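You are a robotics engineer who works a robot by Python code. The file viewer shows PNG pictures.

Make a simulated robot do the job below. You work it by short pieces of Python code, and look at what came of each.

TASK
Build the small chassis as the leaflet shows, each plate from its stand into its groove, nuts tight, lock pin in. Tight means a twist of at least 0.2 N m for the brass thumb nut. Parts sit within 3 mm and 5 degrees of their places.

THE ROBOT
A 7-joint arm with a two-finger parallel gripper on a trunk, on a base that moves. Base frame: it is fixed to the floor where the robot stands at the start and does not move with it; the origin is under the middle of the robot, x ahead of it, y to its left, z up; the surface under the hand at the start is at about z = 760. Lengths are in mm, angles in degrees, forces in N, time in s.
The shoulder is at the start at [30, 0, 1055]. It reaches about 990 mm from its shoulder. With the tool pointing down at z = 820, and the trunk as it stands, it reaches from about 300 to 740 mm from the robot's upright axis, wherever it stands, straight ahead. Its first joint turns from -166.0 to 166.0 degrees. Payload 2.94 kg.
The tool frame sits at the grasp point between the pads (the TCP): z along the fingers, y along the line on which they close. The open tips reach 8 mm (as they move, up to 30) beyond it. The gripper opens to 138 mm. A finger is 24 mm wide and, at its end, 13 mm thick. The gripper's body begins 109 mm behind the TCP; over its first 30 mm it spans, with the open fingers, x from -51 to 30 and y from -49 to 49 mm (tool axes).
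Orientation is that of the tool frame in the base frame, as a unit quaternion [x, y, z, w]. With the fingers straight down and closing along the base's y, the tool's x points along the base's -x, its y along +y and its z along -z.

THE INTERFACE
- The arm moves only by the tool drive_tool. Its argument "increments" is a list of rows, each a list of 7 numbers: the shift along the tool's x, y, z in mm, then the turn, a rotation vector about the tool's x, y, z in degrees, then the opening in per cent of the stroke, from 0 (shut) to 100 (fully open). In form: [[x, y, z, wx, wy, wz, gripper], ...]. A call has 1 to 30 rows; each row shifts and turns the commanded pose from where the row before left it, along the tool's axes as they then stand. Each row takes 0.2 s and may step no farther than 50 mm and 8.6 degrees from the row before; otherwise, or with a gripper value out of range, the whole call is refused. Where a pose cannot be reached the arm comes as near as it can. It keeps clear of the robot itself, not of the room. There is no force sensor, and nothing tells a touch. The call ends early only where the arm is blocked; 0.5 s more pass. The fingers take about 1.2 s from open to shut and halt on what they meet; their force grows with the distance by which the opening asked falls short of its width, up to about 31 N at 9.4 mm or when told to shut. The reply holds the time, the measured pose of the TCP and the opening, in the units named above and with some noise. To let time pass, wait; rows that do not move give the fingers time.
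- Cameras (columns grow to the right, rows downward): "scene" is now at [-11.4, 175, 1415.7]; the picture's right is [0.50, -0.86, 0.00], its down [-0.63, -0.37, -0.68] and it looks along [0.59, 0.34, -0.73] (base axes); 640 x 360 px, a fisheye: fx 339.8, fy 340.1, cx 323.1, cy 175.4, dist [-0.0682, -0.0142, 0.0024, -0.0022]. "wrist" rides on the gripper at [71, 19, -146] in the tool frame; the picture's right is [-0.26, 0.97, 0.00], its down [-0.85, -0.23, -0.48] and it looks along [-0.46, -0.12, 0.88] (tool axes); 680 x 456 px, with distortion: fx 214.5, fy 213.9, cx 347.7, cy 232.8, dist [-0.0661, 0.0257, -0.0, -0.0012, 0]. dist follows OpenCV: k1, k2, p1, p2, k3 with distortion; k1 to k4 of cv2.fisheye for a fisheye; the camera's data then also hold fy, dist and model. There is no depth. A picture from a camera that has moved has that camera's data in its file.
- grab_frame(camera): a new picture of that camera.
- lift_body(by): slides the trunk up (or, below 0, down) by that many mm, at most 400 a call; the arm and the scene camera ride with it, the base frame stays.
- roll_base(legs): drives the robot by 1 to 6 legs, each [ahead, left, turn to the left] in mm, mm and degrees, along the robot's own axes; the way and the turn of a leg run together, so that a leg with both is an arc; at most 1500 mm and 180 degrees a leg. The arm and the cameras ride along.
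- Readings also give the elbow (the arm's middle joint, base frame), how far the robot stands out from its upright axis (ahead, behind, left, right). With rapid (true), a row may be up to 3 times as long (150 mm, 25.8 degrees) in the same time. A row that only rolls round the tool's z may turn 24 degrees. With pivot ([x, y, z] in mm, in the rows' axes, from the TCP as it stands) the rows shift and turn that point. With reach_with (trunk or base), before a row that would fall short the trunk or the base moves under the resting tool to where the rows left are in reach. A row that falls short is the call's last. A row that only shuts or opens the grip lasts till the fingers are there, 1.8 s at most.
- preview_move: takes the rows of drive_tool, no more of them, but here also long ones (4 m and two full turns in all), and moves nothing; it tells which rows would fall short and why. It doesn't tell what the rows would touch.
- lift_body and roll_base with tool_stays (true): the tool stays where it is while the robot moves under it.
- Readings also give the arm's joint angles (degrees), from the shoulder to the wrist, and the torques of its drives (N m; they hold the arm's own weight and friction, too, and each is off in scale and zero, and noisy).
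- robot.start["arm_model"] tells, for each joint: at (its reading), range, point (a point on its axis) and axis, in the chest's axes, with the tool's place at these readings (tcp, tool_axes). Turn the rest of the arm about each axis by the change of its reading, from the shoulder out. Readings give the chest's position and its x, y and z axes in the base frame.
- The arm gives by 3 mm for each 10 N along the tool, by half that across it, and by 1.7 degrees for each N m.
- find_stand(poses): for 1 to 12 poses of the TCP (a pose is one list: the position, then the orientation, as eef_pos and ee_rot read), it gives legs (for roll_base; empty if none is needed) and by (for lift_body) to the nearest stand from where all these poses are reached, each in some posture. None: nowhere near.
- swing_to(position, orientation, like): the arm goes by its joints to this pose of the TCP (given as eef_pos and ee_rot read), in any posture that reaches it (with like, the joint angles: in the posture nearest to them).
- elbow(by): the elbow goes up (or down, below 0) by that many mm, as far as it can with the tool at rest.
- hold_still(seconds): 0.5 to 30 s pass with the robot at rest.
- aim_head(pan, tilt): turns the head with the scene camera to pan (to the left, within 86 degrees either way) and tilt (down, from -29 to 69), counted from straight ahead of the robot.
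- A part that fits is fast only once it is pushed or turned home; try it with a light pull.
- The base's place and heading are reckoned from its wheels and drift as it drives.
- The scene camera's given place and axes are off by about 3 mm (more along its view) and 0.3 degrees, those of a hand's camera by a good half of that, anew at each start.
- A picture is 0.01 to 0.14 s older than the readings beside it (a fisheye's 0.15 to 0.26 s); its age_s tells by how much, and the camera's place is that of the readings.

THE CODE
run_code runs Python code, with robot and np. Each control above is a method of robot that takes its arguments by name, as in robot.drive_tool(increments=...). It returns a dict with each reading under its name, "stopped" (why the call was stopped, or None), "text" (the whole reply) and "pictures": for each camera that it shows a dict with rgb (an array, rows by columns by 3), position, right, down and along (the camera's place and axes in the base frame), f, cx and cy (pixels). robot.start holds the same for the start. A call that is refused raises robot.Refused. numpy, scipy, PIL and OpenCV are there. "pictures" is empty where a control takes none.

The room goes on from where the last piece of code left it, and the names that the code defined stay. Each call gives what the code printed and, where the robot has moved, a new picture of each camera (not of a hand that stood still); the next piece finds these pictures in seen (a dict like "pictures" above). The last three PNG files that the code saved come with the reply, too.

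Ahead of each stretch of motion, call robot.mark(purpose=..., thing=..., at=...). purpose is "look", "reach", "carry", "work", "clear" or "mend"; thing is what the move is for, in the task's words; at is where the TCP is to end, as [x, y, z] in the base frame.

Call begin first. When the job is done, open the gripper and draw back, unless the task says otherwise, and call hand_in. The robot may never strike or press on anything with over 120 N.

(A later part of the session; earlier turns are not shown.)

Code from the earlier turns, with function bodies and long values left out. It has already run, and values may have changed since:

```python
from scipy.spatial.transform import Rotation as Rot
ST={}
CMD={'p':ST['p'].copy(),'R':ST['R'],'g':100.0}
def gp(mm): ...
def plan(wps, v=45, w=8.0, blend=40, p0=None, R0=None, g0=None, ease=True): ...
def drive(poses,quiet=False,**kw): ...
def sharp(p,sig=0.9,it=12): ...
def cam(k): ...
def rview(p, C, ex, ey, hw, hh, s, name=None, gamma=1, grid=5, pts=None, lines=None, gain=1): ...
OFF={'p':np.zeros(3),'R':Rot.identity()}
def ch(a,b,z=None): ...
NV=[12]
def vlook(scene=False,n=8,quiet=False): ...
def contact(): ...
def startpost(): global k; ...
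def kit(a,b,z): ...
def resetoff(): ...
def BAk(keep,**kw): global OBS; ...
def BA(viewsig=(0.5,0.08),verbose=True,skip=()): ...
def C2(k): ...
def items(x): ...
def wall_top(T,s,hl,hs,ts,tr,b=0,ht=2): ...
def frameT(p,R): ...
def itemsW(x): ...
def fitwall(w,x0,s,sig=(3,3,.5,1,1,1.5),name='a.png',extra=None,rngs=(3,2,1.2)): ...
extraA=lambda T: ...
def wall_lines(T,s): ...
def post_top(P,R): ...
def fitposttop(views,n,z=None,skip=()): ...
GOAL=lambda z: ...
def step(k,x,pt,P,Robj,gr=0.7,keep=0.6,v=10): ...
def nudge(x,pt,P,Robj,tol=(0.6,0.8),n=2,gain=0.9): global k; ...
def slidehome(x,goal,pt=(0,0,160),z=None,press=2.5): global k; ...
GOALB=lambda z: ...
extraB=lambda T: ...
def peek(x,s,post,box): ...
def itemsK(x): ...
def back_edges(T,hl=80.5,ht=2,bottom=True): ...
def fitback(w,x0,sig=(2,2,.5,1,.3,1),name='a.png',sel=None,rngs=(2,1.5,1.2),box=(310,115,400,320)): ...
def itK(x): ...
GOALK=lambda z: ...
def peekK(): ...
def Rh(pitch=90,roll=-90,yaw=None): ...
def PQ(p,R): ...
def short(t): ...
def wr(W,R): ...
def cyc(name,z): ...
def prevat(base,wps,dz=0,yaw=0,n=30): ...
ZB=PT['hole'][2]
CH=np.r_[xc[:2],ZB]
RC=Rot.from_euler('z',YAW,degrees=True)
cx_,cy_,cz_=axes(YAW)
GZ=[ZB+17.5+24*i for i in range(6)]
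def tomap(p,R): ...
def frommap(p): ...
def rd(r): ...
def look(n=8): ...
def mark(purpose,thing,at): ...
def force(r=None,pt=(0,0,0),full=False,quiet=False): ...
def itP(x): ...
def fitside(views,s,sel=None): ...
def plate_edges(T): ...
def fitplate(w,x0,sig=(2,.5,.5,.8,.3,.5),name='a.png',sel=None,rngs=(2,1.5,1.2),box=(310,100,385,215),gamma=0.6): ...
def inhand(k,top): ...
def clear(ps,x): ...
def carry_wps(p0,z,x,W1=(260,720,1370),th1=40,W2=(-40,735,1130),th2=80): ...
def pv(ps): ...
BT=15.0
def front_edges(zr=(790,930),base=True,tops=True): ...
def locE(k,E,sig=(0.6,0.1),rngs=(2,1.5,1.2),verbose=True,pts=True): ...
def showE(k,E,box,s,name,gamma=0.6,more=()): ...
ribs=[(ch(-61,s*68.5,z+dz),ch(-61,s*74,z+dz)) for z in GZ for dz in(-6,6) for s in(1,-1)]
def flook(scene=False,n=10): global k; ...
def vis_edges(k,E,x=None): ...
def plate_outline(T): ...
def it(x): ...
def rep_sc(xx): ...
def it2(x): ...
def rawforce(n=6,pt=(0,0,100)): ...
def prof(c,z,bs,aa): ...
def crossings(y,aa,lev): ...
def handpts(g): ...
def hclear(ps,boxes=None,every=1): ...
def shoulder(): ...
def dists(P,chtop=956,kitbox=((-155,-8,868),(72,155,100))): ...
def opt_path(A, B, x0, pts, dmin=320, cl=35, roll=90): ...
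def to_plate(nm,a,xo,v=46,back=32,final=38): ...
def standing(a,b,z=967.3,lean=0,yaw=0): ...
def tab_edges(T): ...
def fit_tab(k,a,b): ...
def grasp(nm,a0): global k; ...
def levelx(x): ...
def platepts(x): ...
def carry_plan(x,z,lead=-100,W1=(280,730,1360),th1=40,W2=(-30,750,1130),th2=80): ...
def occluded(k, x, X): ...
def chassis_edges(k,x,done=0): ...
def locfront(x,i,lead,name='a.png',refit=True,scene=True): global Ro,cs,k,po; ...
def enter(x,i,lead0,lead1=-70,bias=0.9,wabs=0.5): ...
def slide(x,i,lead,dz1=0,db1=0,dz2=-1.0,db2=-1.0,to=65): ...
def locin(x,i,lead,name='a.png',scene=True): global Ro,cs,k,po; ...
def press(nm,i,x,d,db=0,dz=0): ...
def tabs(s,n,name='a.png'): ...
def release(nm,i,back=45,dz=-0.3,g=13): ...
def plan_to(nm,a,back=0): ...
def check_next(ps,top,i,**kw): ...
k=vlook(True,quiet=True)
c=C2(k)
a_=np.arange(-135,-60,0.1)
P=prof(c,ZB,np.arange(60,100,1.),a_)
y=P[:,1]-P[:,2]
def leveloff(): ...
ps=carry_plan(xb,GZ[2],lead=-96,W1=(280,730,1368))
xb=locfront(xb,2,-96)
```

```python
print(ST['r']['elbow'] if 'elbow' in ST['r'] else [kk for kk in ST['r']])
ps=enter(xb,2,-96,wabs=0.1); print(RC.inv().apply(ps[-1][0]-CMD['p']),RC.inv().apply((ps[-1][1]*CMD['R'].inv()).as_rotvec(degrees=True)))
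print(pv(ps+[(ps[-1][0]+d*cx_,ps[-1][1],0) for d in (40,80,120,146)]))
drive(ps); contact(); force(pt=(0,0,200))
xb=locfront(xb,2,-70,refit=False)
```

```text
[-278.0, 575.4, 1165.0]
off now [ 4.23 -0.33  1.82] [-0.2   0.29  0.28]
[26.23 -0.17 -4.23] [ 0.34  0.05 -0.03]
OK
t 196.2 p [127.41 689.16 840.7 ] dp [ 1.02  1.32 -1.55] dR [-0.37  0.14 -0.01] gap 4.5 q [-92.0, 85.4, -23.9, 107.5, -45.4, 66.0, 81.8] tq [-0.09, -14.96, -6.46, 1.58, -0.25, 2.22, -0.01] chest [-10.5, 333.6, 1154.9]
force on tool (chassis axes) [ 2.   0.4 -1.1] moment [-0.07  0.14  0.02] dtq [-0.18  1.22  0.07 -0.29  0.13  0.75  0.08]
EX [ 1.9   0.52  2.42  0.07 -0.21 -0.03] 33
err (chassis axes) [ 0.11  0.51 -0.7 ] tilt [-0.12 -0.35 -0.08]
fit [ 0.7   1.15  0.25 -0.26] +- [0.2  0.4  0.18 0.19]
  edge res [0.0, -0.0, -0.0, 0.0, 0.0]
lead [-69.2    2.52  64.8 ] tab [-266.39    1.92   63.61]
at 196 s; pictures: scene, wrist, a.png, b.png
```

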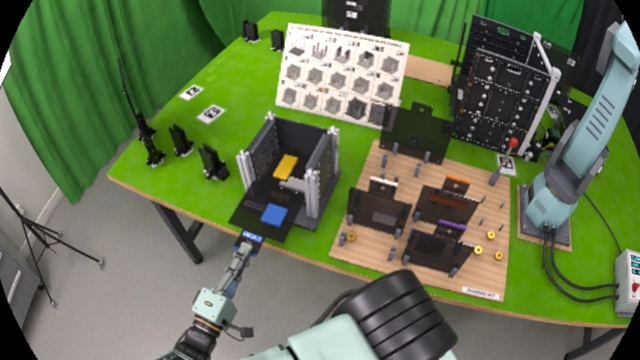

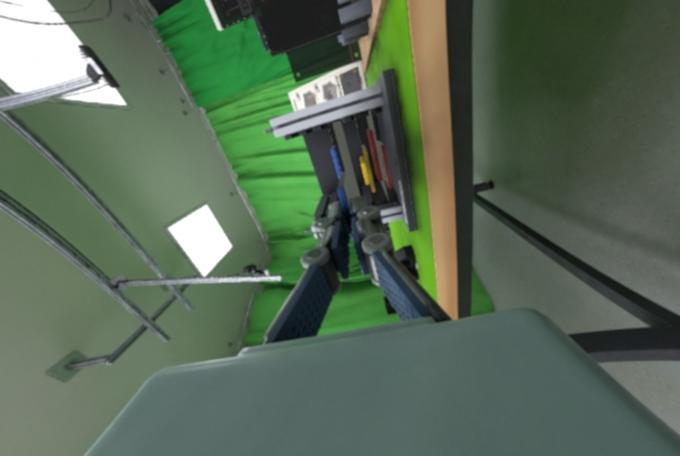

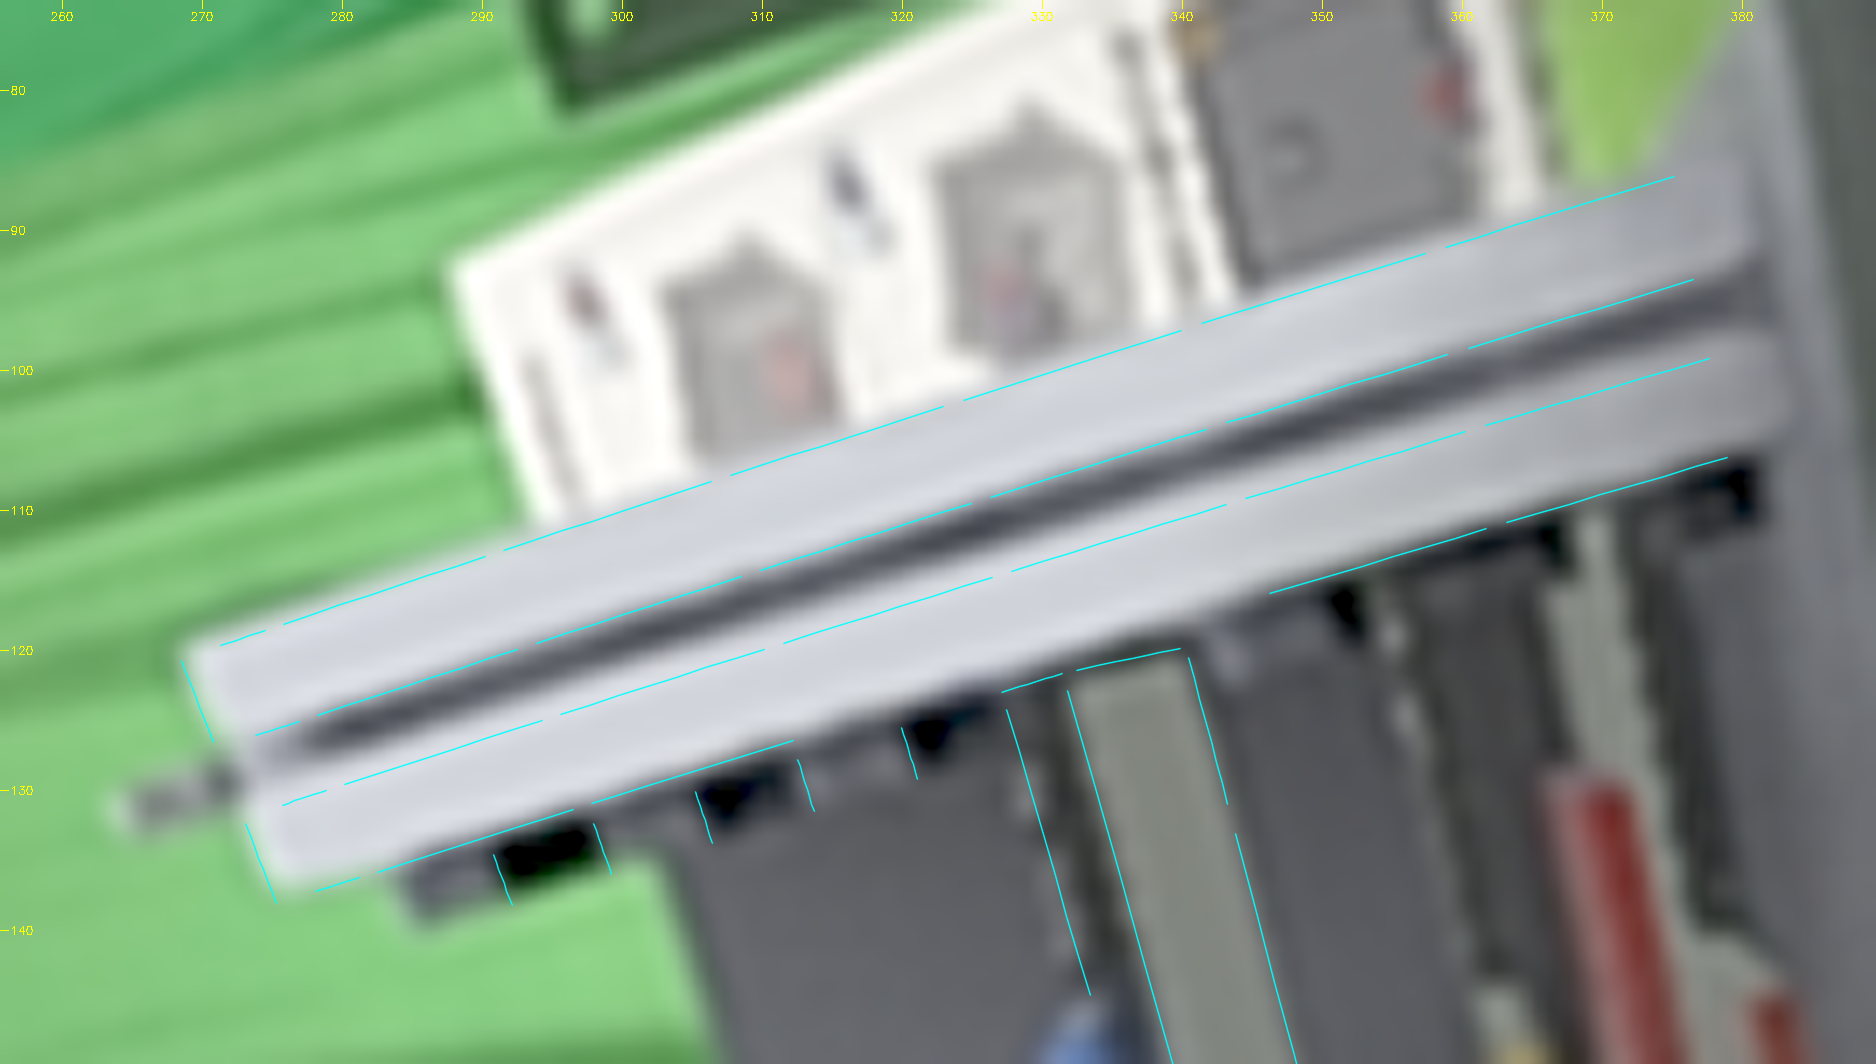

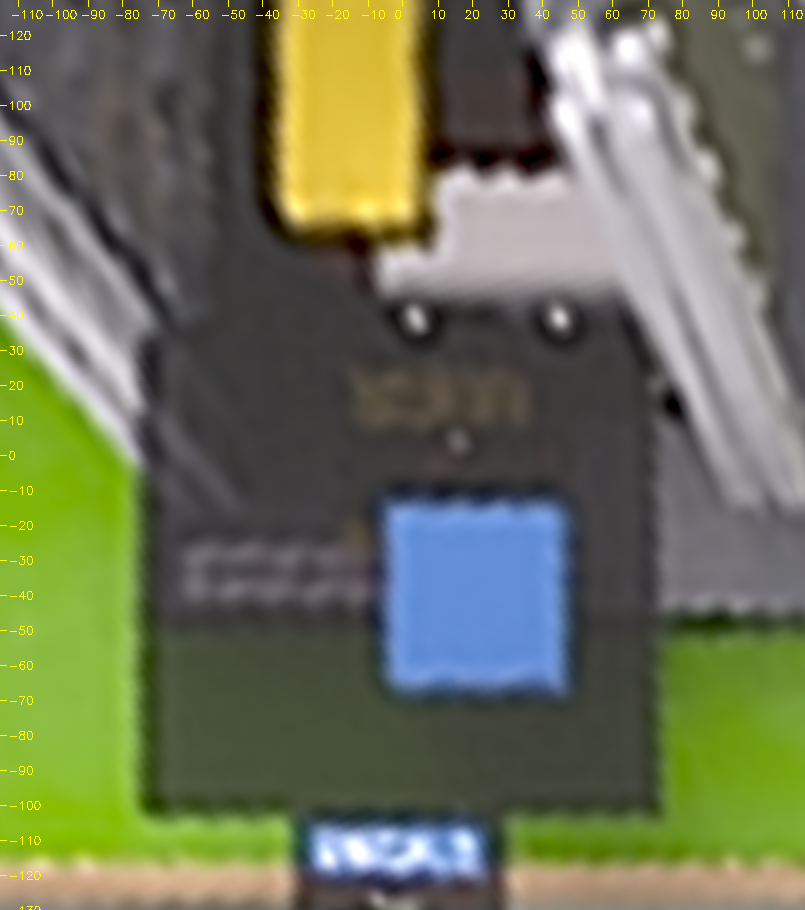

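```python
slide(xb,2,-70,dz1=0.5,db1=-1.0,dz2=0,db2=-0.5)
locin(xb,2,65)
```

```text
force on tool (chassis axes) [ 0.8  0.2 -1.2] moment [-0.07  0.16  0.03] dtq [ 0.55  1.41 -0.16 -0.11  0.03  0.84  0.08]
t 199.2 p [263.16 696.43 841.6 ] dp [ 2.04 -0.1  -1.15] dR [-0.32  0.31  0.17] gap 4.5 q [-84.0, 92.8, -34.5, 112.1, -56.1, 49.3, 88.9] tq [-0.1, -14.21, -9.38, 4.01, -0.04, 2.95, 0.03] chest [-10.4, 333.7, 1154.9]
force on tool (chassis axes) [ 1.5  0.6 -3.4] moment [-0.08  0.12 -0.11] dtq [-0.19  0.59 -1.03  1.01  0.08  1.47  0.12]
EX [ 6.23  0.2   2.84  0.08 -0.15 -0.25] 36
err (chassis axes) [ 3.94 -2.42  2.51] tilt [-0.11 -0.04 -0.26]
err (chassis axes) [ 3.94 -1.51  2.35] tilt [-0.11 -0.04 -0.26]
at 199 s; pictures: scene, wrist, a.png, b.png
```

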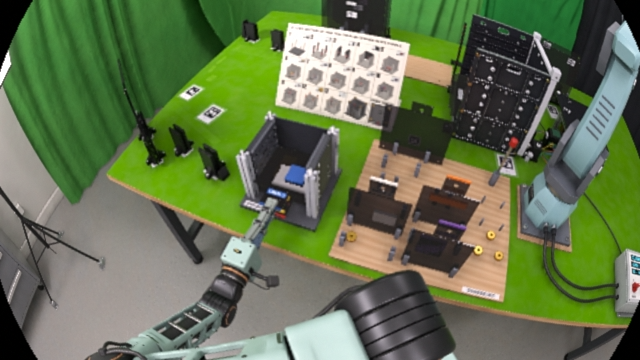

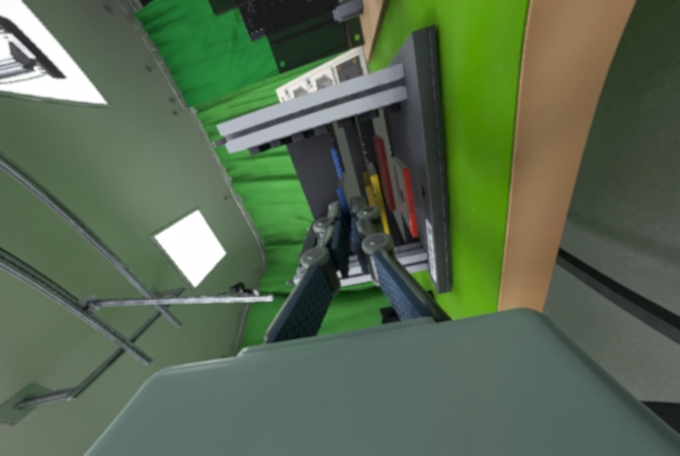

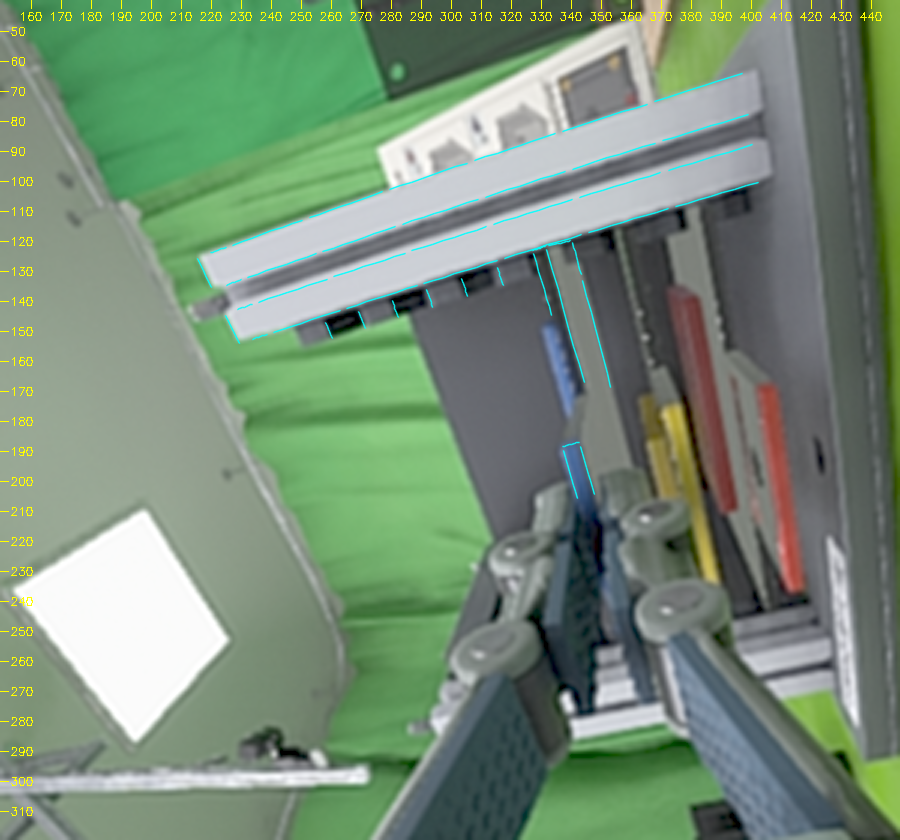

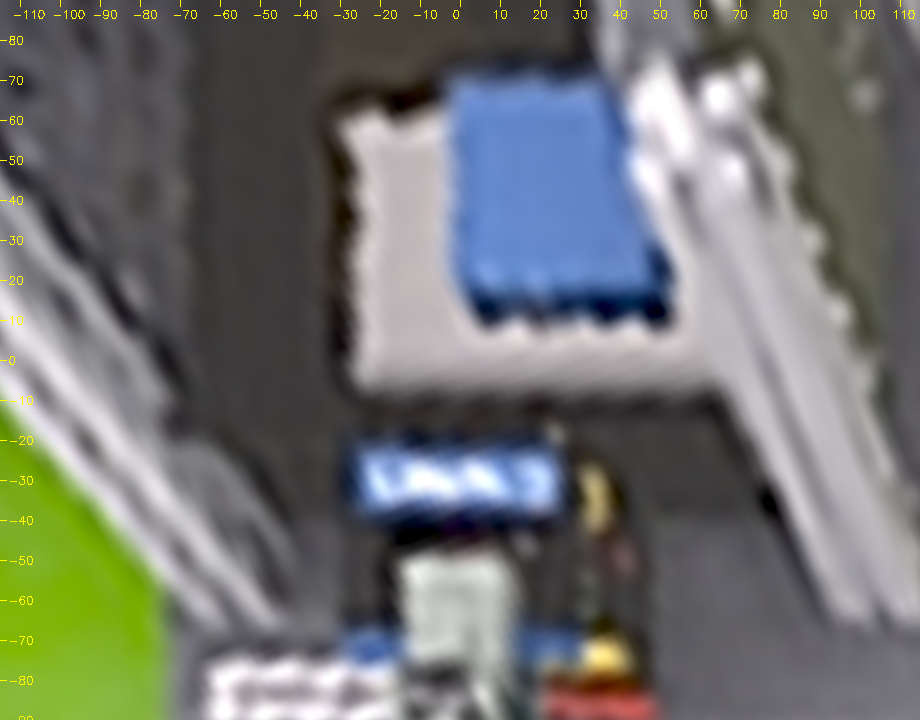

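```python
def chassis_edges(k,x,done=0):
    E=[]
    for z0 in range(785,930,24): E+=front_edges(zr=(z0,min(z0+22,934)),base=False,tops=False)
    E+=[e for e in front_edges(base=False) if abs(e[0][2]-e[1][2])<1]
    E+=[r for i,r in enumerate(ribs) if i>=4*done]
    if cam(k)['position'][2]>805: E+=[(ch(-86.7,-99,ZB),ch(-86.7,-92,ZB)),(ch(-86.7,-83.5,ZB),ch(-86.7,-76.5,ZB)),(ch(-86.8,99,ZB),ch(-86.8,77,ZB))]
    E+=[(ch(-118,b,ZB-BT),ch(-118,b+50,ZB-BT)) for b in (-105,-50,5,55)]
    return [e for e in E if not any(occluded(k,x,e[0]+t*(e[1]-e[0])) for t in (0,.5,1))]
press('blue',2,xb,10.5,db=0.6,dz=-1.5)
```

```text
t 200.3 p [273.63 700.04 841.  ] dp [ 2.08  2.13 -0.25] dR [-0.13 -0.31 -0.01] gap 4.5 q [-82.9, 94.1, -35.3, 111.1, -56.5, 49.0, 89.2] tq [-0.32, -13.76, -8.44, 3.59, -0.07, 2.24, 0.01] chest [-10.6, 333.6, 1154.9]
force on tool (chassis axes) [ 1.6  0.7 -1.5] moment [-0.05  0.14 -0.17] dtq [-0.41  1.01  0.05  0.55  0.04  0.76  0.1 ]
EX [ 2.45  0.1   2.56  0.05 -0.02 -0.5 ] 43
err (chassis axes) [ 0.55 -2.45  0.63] tilt [ 0.04 -0.51 -0.63]
err (chassis axes) [ 0.57 -0.28 -1.13] tilt [ 0.04 -0.51 -0.63]
at 200 s; pictures: scene, wrist, a.png, b.png
```

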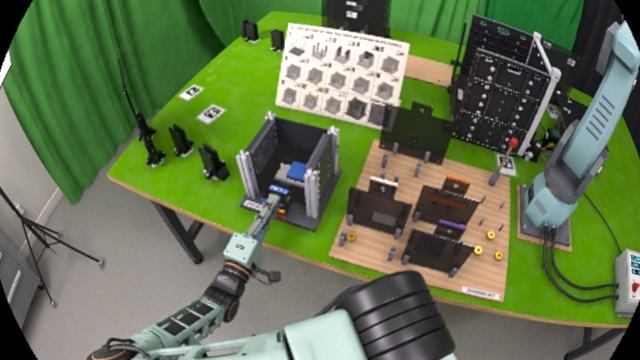

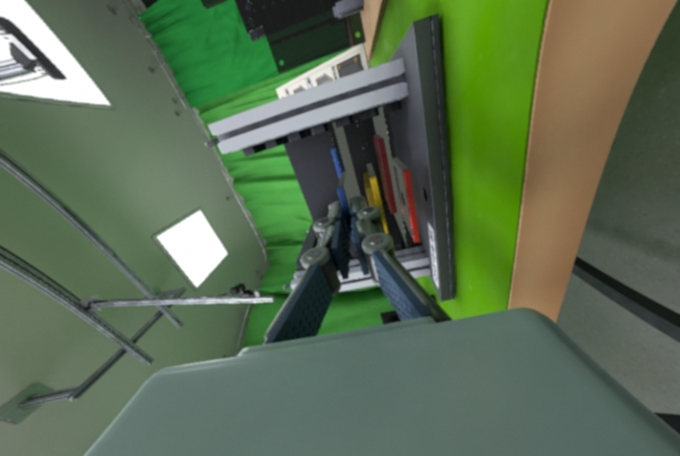

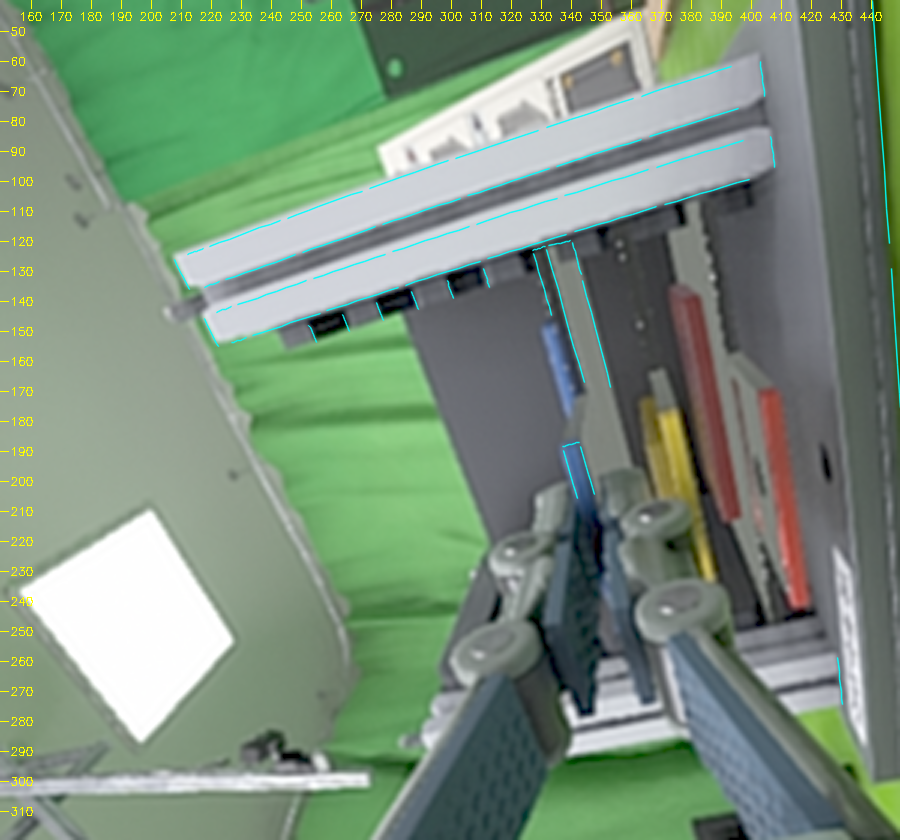

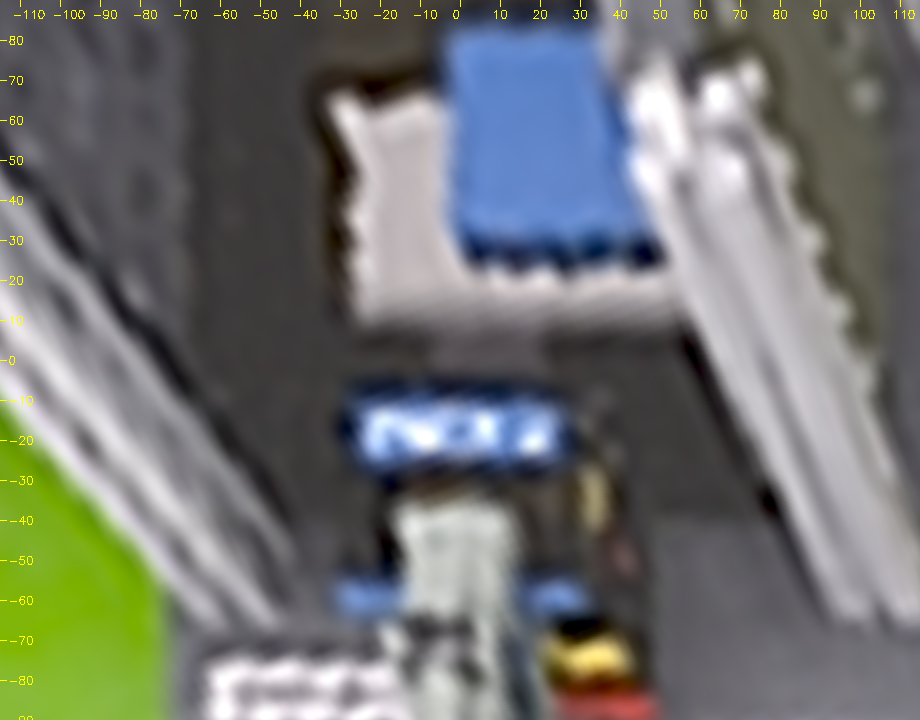

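```python
def release(nm,i,back=45,dz=0,g=13,ease=1.2):
    mark('clear',nm+' plate',ch(-127-back,0,GZ[i]))
    p0=CMD['p']+RC.apply([-ease,0,dz]); R=CMD['R']
    return [(p0,R,0),(p0,R,0),(p0,R,gp(g))]+plan([(p0-back*cx_,None,gp(g),18)],p0=p0,g0=gp(g))
drive(release('blue',2,ease=1.4))
k=flook(True); s='S%d'%(NV[0]-1); tabs(s,3)
ps,top=plan_to('orange',-92); print(len(ps),pv(ps)); hclear(ps); check_next(ps,top,3)
```

```text
t 202.4 p [226.44 695.69 840.4 ] dp [ 1.17  1.27 -0.85] dR [-0.02 -0.2   0.11] gap 13.0 q [-86.4, 90.9, -31.3, 111.0, -52.7, 54.2, 86.9] tq [0.61, -13.5, -6.92, 1.99, -0.07, 1.74, -0.13] chest [-10.6, 333.5, 1154.9]
[('red', np.float64(-117.6), np.float64(11.0)), ('yellow', np.float64(-119.1), np.float64(7.8)), ('blue', np.float64(-118.9), np.float64(7.3))]
[ 185.37  718.2   962.05   55.93  278.52  651.09 1036.03   29.6 ] 19.345642885395378
20 OK
[221. 697. 853.] chassis 27 kit 163 | [213. 702. 878.] chassis 34 kit 169 | [205. 706. 902.] chassis 40 kit 176 | [197. 711. 926.] chassis 46 kit 182 | [194. 713. 950.] chassis 48 kit 185 | [203. 706. 972.] chassis 43 kit 176 | [224. 691. 992.] chassis 36 kit 157 | [ 249.  672. 1013.] chassis 35 kit 137 | [ 273.  650. 1029.] chassis 41 kit 114 | [ 293.  618. 1037.] chassis 48 kit 85 | [ 312.  578. 1038.] chassis 51 kit 53 | [ 330.  538. 1040.] chassis 75 kit 40 | [ 348.  499. 1041.] chassis 109 kit 42 | [ 366.  459. 1042.] chassis 147 kit 44 | [ 385.  419. 1043.] chassis 186 kit 46 | [ 403.  379. 1045.] chassis 226 kit 48 | [ 421.  339. 1046.] chassis 267 kit 49 | [ 436.  306. 1043.] chassis 299 kit 47 | [ 438.  302. 1022.] chassis 301 kit 26 | [ 438.  302. 1010.] chassis 299 kit 14 | 
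30 OK
at 202 s; pictures: scene, wrist, a.png
```

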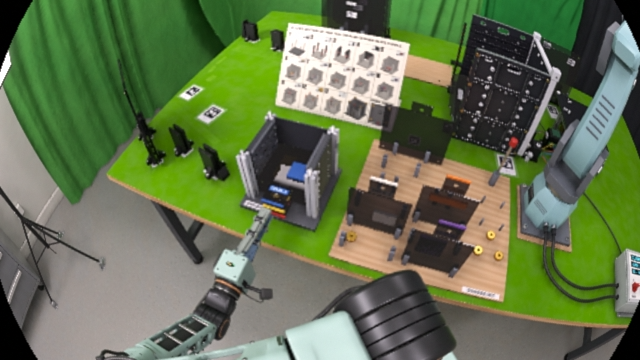

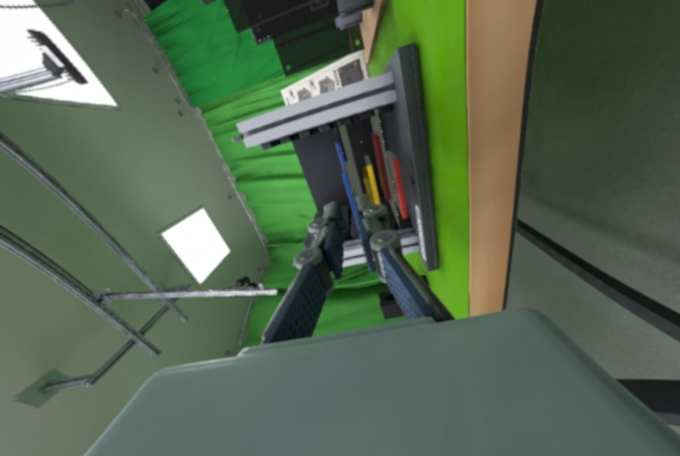

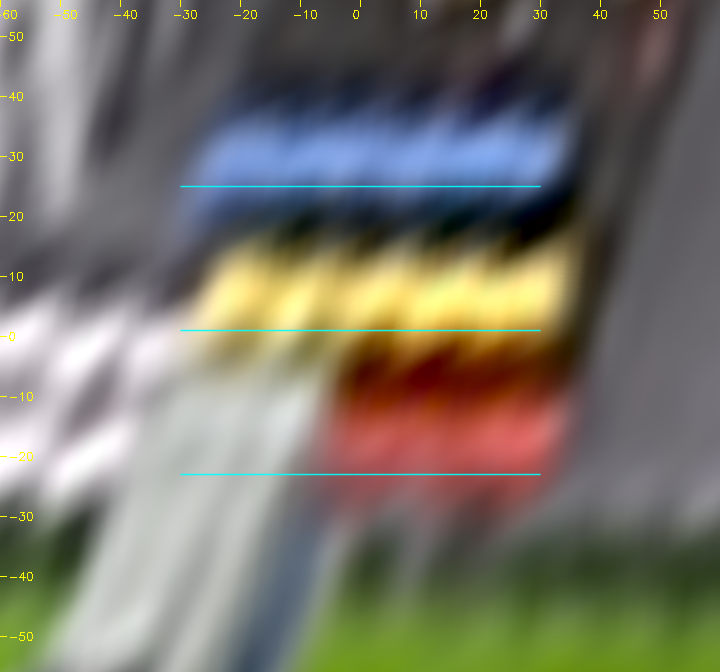

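```python
mark('reach','orange plate',top)
drive(ps)
k=vlook(True,quiet=True); s='S%d'%(NV[0]-1)
showE(k,tab_edges(standing(-92,-89.3)),(280,90,420,270),5,'a.png'); fit_tab(k,-92,-89.3)
```

```text
t 207.0 p [ 437.48  300.04 1011.2 ] dp [-0.91 -1.52  1.2 ] dR [-0.16 -0.17  0.15] gap 16.9 q [9.6, 29.5, -59.1, 113.1, 30.9, 54.7, -128.6] tq [-0.58, -12.22, -4.36, -5.85, 0.05, -0.04, 0.0] chest [-10.7, 333.5, 1155.1]
vis tool [ 434.49  300.44 1009.85] off [-3.9  -1.12 -0.15] [-0.02 -0.16  0.04]
fit [-94.21 -88.7  967.23  -0.35] +- [0.09 0.22 0.3  0.12]
  edge res [0.2, -0.3, 0.1, -0.1, 0.1, -0.7, 0.4]
at 207 s; pictures: scene, wrist, a.png
```

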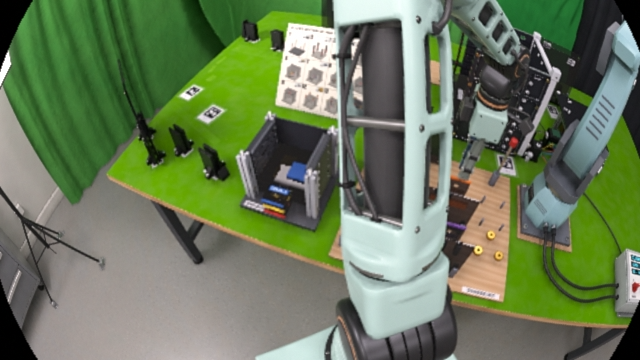

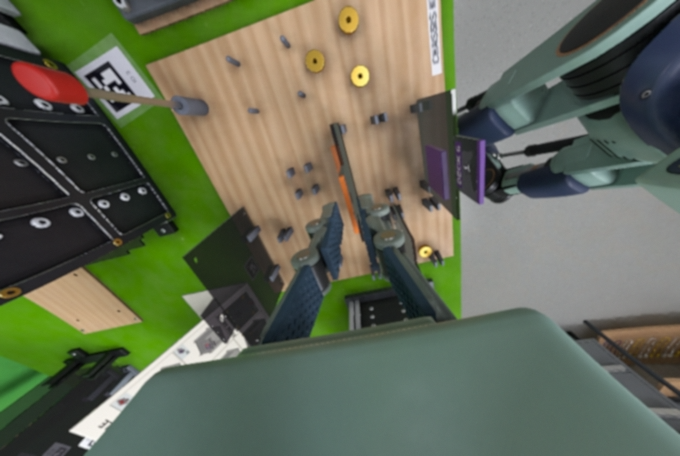

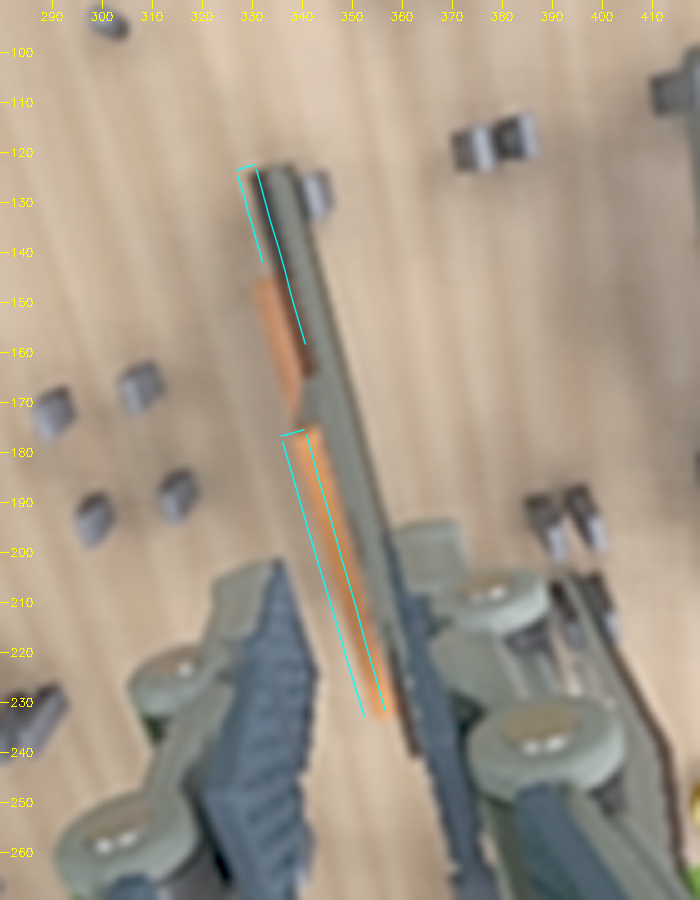

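```python
xo_=grasp('orange',-93)
xo_=levelx(xo_); xo_[3]=-1.35; ps=carry_plan(xo_,GZ[3],lead=-96,W1=(280,730,1368)); print(len(ps),pv(ps)); clear(ps,xo_)
print(pv(ps+[(ps[-1][0]+d*cx_,ps[-1][1],0) for d in (40,80,120,172)]))
```

```text
fit [-94.21 -88.7  967.23  -0.35] +- [0.09 0.22 0.3  0.12]
  edge res [0.2, -0.3, 0.1, -0.1, 0.1, -0.7, 0.4]
t 209.2 p [439.34 303.4  973.  ] dp [-0.18 -0.53  0.85] dR [ 0.38 -0.07  0.02] gap 4.3 q [13.5, 33.1, -54.0, 114.3, 35.1, 50.6, -131.2] tq [0.19, -12.95, -5.07, -5.37, -0.02, 0.02, -0.04] chest [-10.6, 333.5, 1155.1]
force on tool (chassis axes) [ 0.2  0.1 -0. ] moment [-0.06  0.03  0.01] dtq [ 0.1   0.07 -0.17  0.12  0.04  0.06  0.  ]
vis tool [439.48 303.52 972.93] off [-0.04 -0.41  0.78] [ 0.39 -0.04  0.01]
x0 [0.44 0.3  5.63 0.09 0.42 0.12]
fit [ 1.46  0.49  5.81 -0.48  0.38 -0.28] +- [0.19 0.11 0.47 0.05 0.12 0.12]
  edge res [0.1, -0.3, 0.2, 0.0, 0.1, -0.3, 0.0, 0.1, -0.6]
30 OK
[440. 304. 984.] far [439. 304. 784.] chassis 235 kit 0
[ 440.  304. 1008.] far [439. 304. 808.] chassis 235 kit 0
[ 440.  304. 1042.] far [439. 304. 842.] chassis 235 kit 0
[ 440.  304. 1084.] far [439. 304. 884.] chassis 235 kit 0
[ 440.  304. 1125.] far [439. 304. 925.] chassis 235 kit 0
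[ 440.  304. 1167.] far [439. 304. 967.] chassis 235 kit 0
[ 440.  316. 1196.] far [443. 317. 996.] chassis 226 kit 25
[ 441.  361. 1193.] far [458. 362. 994.] chassis 182 kit 28
[ 442.  406. 1190.] far [474. 409. 992.] chassis 138 kit 42
[ 443.  451. 1186.] far [489. 455. 991.] chassis 94 kit 58
[ 444.  497. 1182.] far [504. 502. 992.] chassis 54 kit 76
[ 445.  542. 1178.] far [519. 548. 993.] chassis 39 kit 95
[ 446.  587. 1175.] far [533. 594. 995.] chassis 51 kit 110
[ 447.  633. 1171.] far [547. 641. 998.] chassis 67 kit 125
[ 448.  678. 1167.] far [ 560.  687. 1002.] chassis 83 kit 152
[ 443.  718. 1162.] far [ 567.  727. 1005.] chassis 93 kit 176
[ 423.  742. 1153.] far [ 562.  753. 1010.] chassis 94 kit 187
[ 387.  752. 1140.] far [ 544.  764. 1016.] chassis 84 kit 184
[ 347.  757. 1126.] far [ 518.  770. 1023.] chassis 74 kit 180
[ 307.  762. 1111.] far [ 490.  775. 1032.] chassis 75 kit 180
[ 266.  766. 1097.] far [ 458.  781. 1042.] chassis 85 kit 184
[ 229.  763. 1079.] far [ 425.  778. 1046.] chassis 89 kit 182
[ 194.  750. 1055.] far [ 392.  765. 1031.] chassis 74 kit 165
[ 161.  732. 1029.] far [ 360.  747. 1014.] chassis 57 kit 145
[ 129.  714. 1003.] far [328. 729. 997.] chassis 40 kit 126
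[ 96. 696. 978.] far [295. 712. 980.] chassis 27 kit 108
[ 86. 689. 949.] far [285. 705. 954.] chassis 26 kit 101
[ 91. 689. 917.] far [290. 705. 923.] chassis 21 kit 101
[ 96. 689. 886.] far [295. 706. 892.] chassis 16 kit 101
[ 99. 690. 870.] far [298. 706. 876.] chassis 13 kit 101
OK
at 209 s; pictures: scene, wrist, a.png
```

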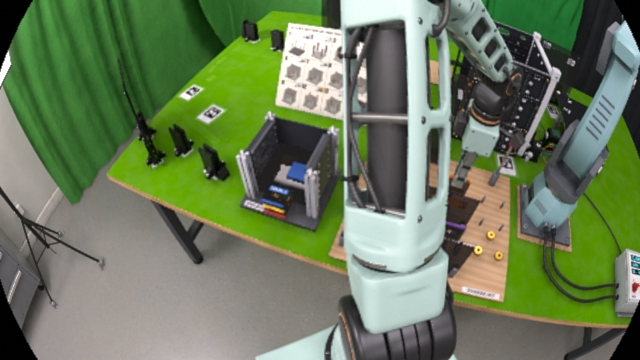

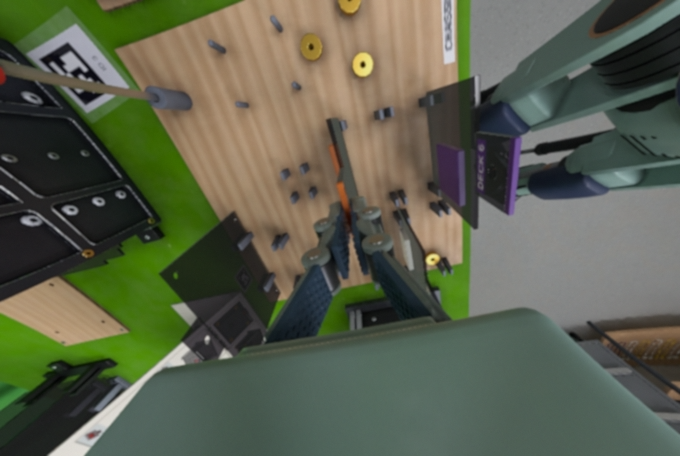

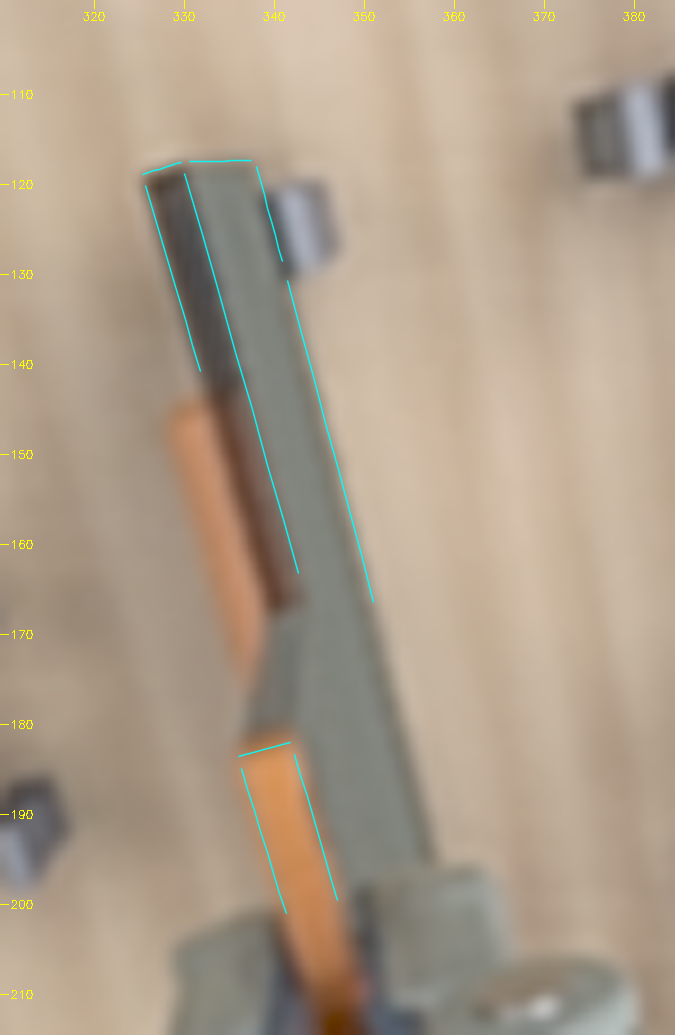

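```python
def leveloff(): OFF['p']=RC.apply([4.3,-0.5,0.0]); OFF['R']=Rot.from_rotvec(RC.apply([-0.15,0.2,0.1]),degrees=True)
ps=carry_plan(xo_,GZ[3],lead=-96,W1=(280,730,1368)); assert pv(ps)=='OK'
mark('carry','orange plate',ch(-128,0,GZ[3]))
drive(ps); contact(); force(pt=(0,0,200))
xo_=locfront(xo_,3,-96)
```

```text
t 216.2 p [ 99.94 690.95 866.2 ] dp [ 1.12  1.75 -1.95] dR [-0.05  0.38 -0.01] gap 4.3 q [-86.4, 77.6, -16.0, 109.1, -52.0, 75.1, 85.6] tq [-0.16, -16.68, -4.74, 1.08, -0.35, 2.11, -0.03] chest [-10.1, 331.8, 1155.5]
force on tool (chassis axes) [ 1.6  0.2 -1. ] moment [-0.03  0.09 -0.12] dtq [-0.25  0.39  0.51  0.15 -0.11  0.63  0.06]
fit [ 1.49 -0.44  5.71 -1.58  0.35 -0.23] +- [0.19 0.09 0.2  0.04 0.13 0.13]
  edge res [0.0, 0.3, None, -0.7, -0.1, 0.0, 0.1, -0.0, 0.0]
EX [ 2.17  0.63  0.96  0.14 -0.15 -0.09] 42
err (chassis axes) [-0.37  1.48  0.04] tilt [ 0.19  0.28 -0.08]
fit [ 0.75  1.   -0.1  -0.27] +- [0.19 0.39 0.17 0.19]
  edge res [0.1, -0.0, 0.5, 0.0, 0.1]
lead [-95.62   2.13  89.54] tab [-292.82    2.76   90.5 ]
at 216 s; pictures: scene, wrist, c.png, a.png, b.png
```

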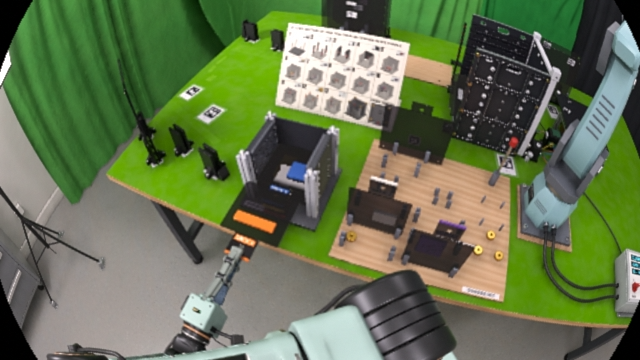

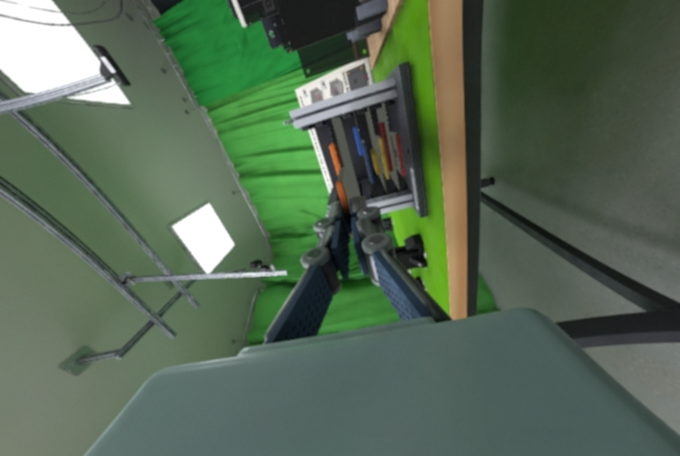

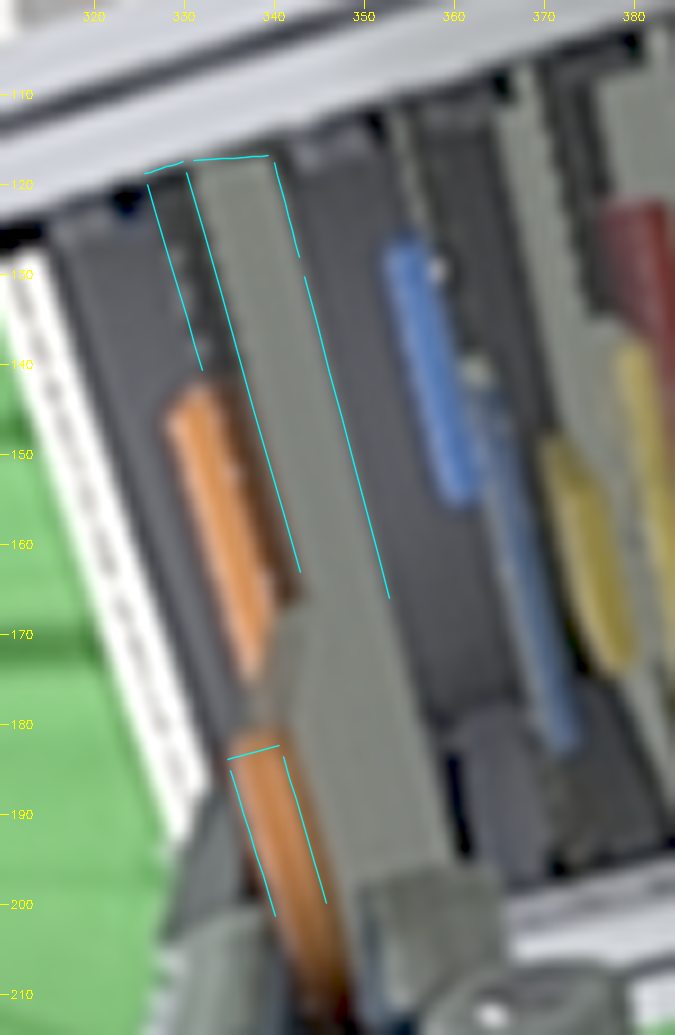

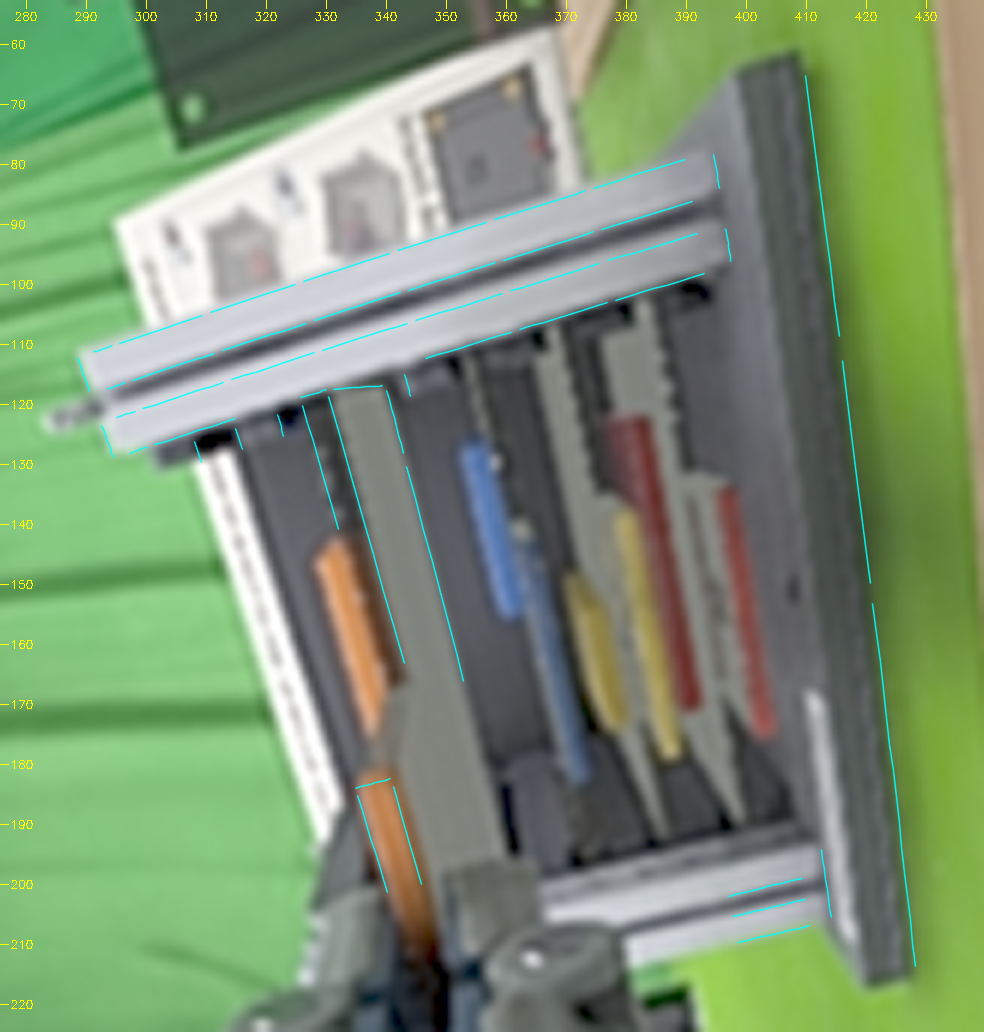

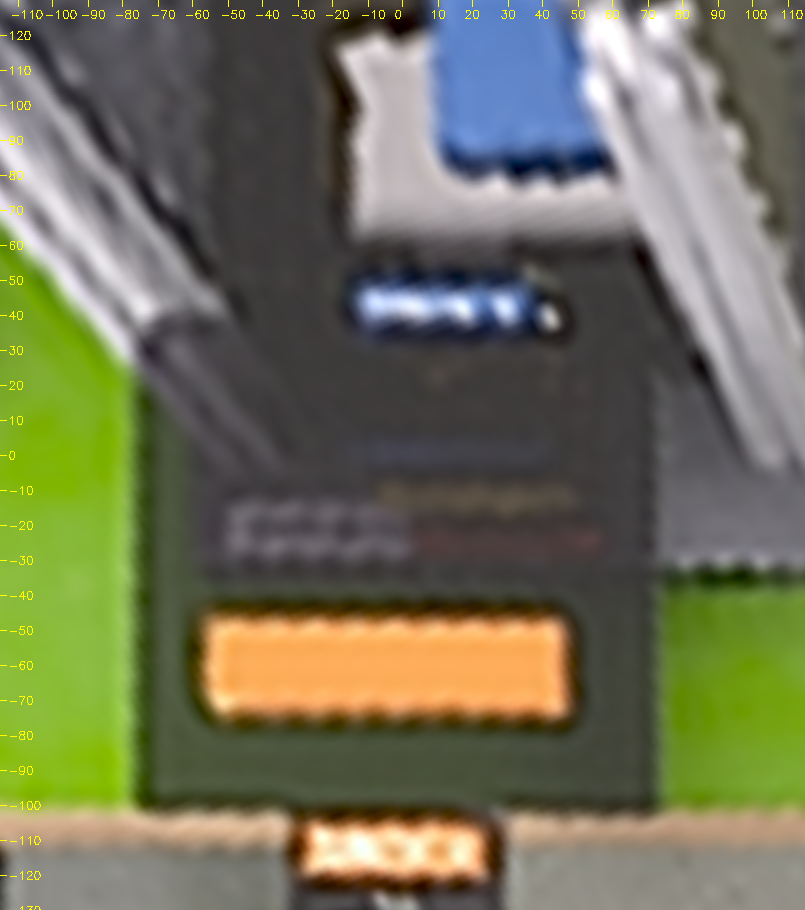

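```python
xo_[1]=0.2; xo_[3]=-1.39
ps=enter(xo_,3,-96,bias=0.4,wabs=0.15); print(RC.inv().apply(ps[-1][0]-CMD['p']),RC.inv().apply((ps[-1][1]*CMD['R'].inv()).as_rotvec(degrees=True)))
drive(ps); contact(); force(pt=(0,0,200))
xo_=locfront(xo_,3,-70,refit=False)
```

```text
off now [4.05 1.71 0.2 ] [-0.01  0.24 -0.02]
[26.24 -1.78 -0.4 ] [-0.15 -0.07  0.06]
t 217.4 p [127.12 689.87 864.7 ] dp [ 2.01  0.46 -3.05] dR [-0.36  0.11  0.03] gap 4.3 q [-85.1, 78.7, -17.7, 111.0, -54.1, 72.2, 87.1] tq [-0.16, -16.34, -5.66, 1.27, -0.26, 2.1, -0.03] chest [-10.2, 331.9, 1155.5]
force on tool (chassis axes) [ 1.1 -0.  -1.1] moment [-0.04  0.06 -0.03] dtq [-0.25  0.38 -0.07  0.   -0.09  0.62  0.06]
EX [ 2.12  0.89  0.77  0.25 -0.15 -0.19] 42
err (chassis axes) [ 0.68 -1.81  0.02] tilt [-0.12 -0.26 -0.15]
fit [ 0.05  1.68 -0.17 -0.39] +- [0.19 0.41 0.18 0.22]
  edge res [0.2, -0.0, 0.2, -0.1, 0.1]
lead [-69.28  -0.72  89.52] tab [-266.47    0.39   88.61]
at 217 s; pictures: scene, wrist, a.png, b.png
```

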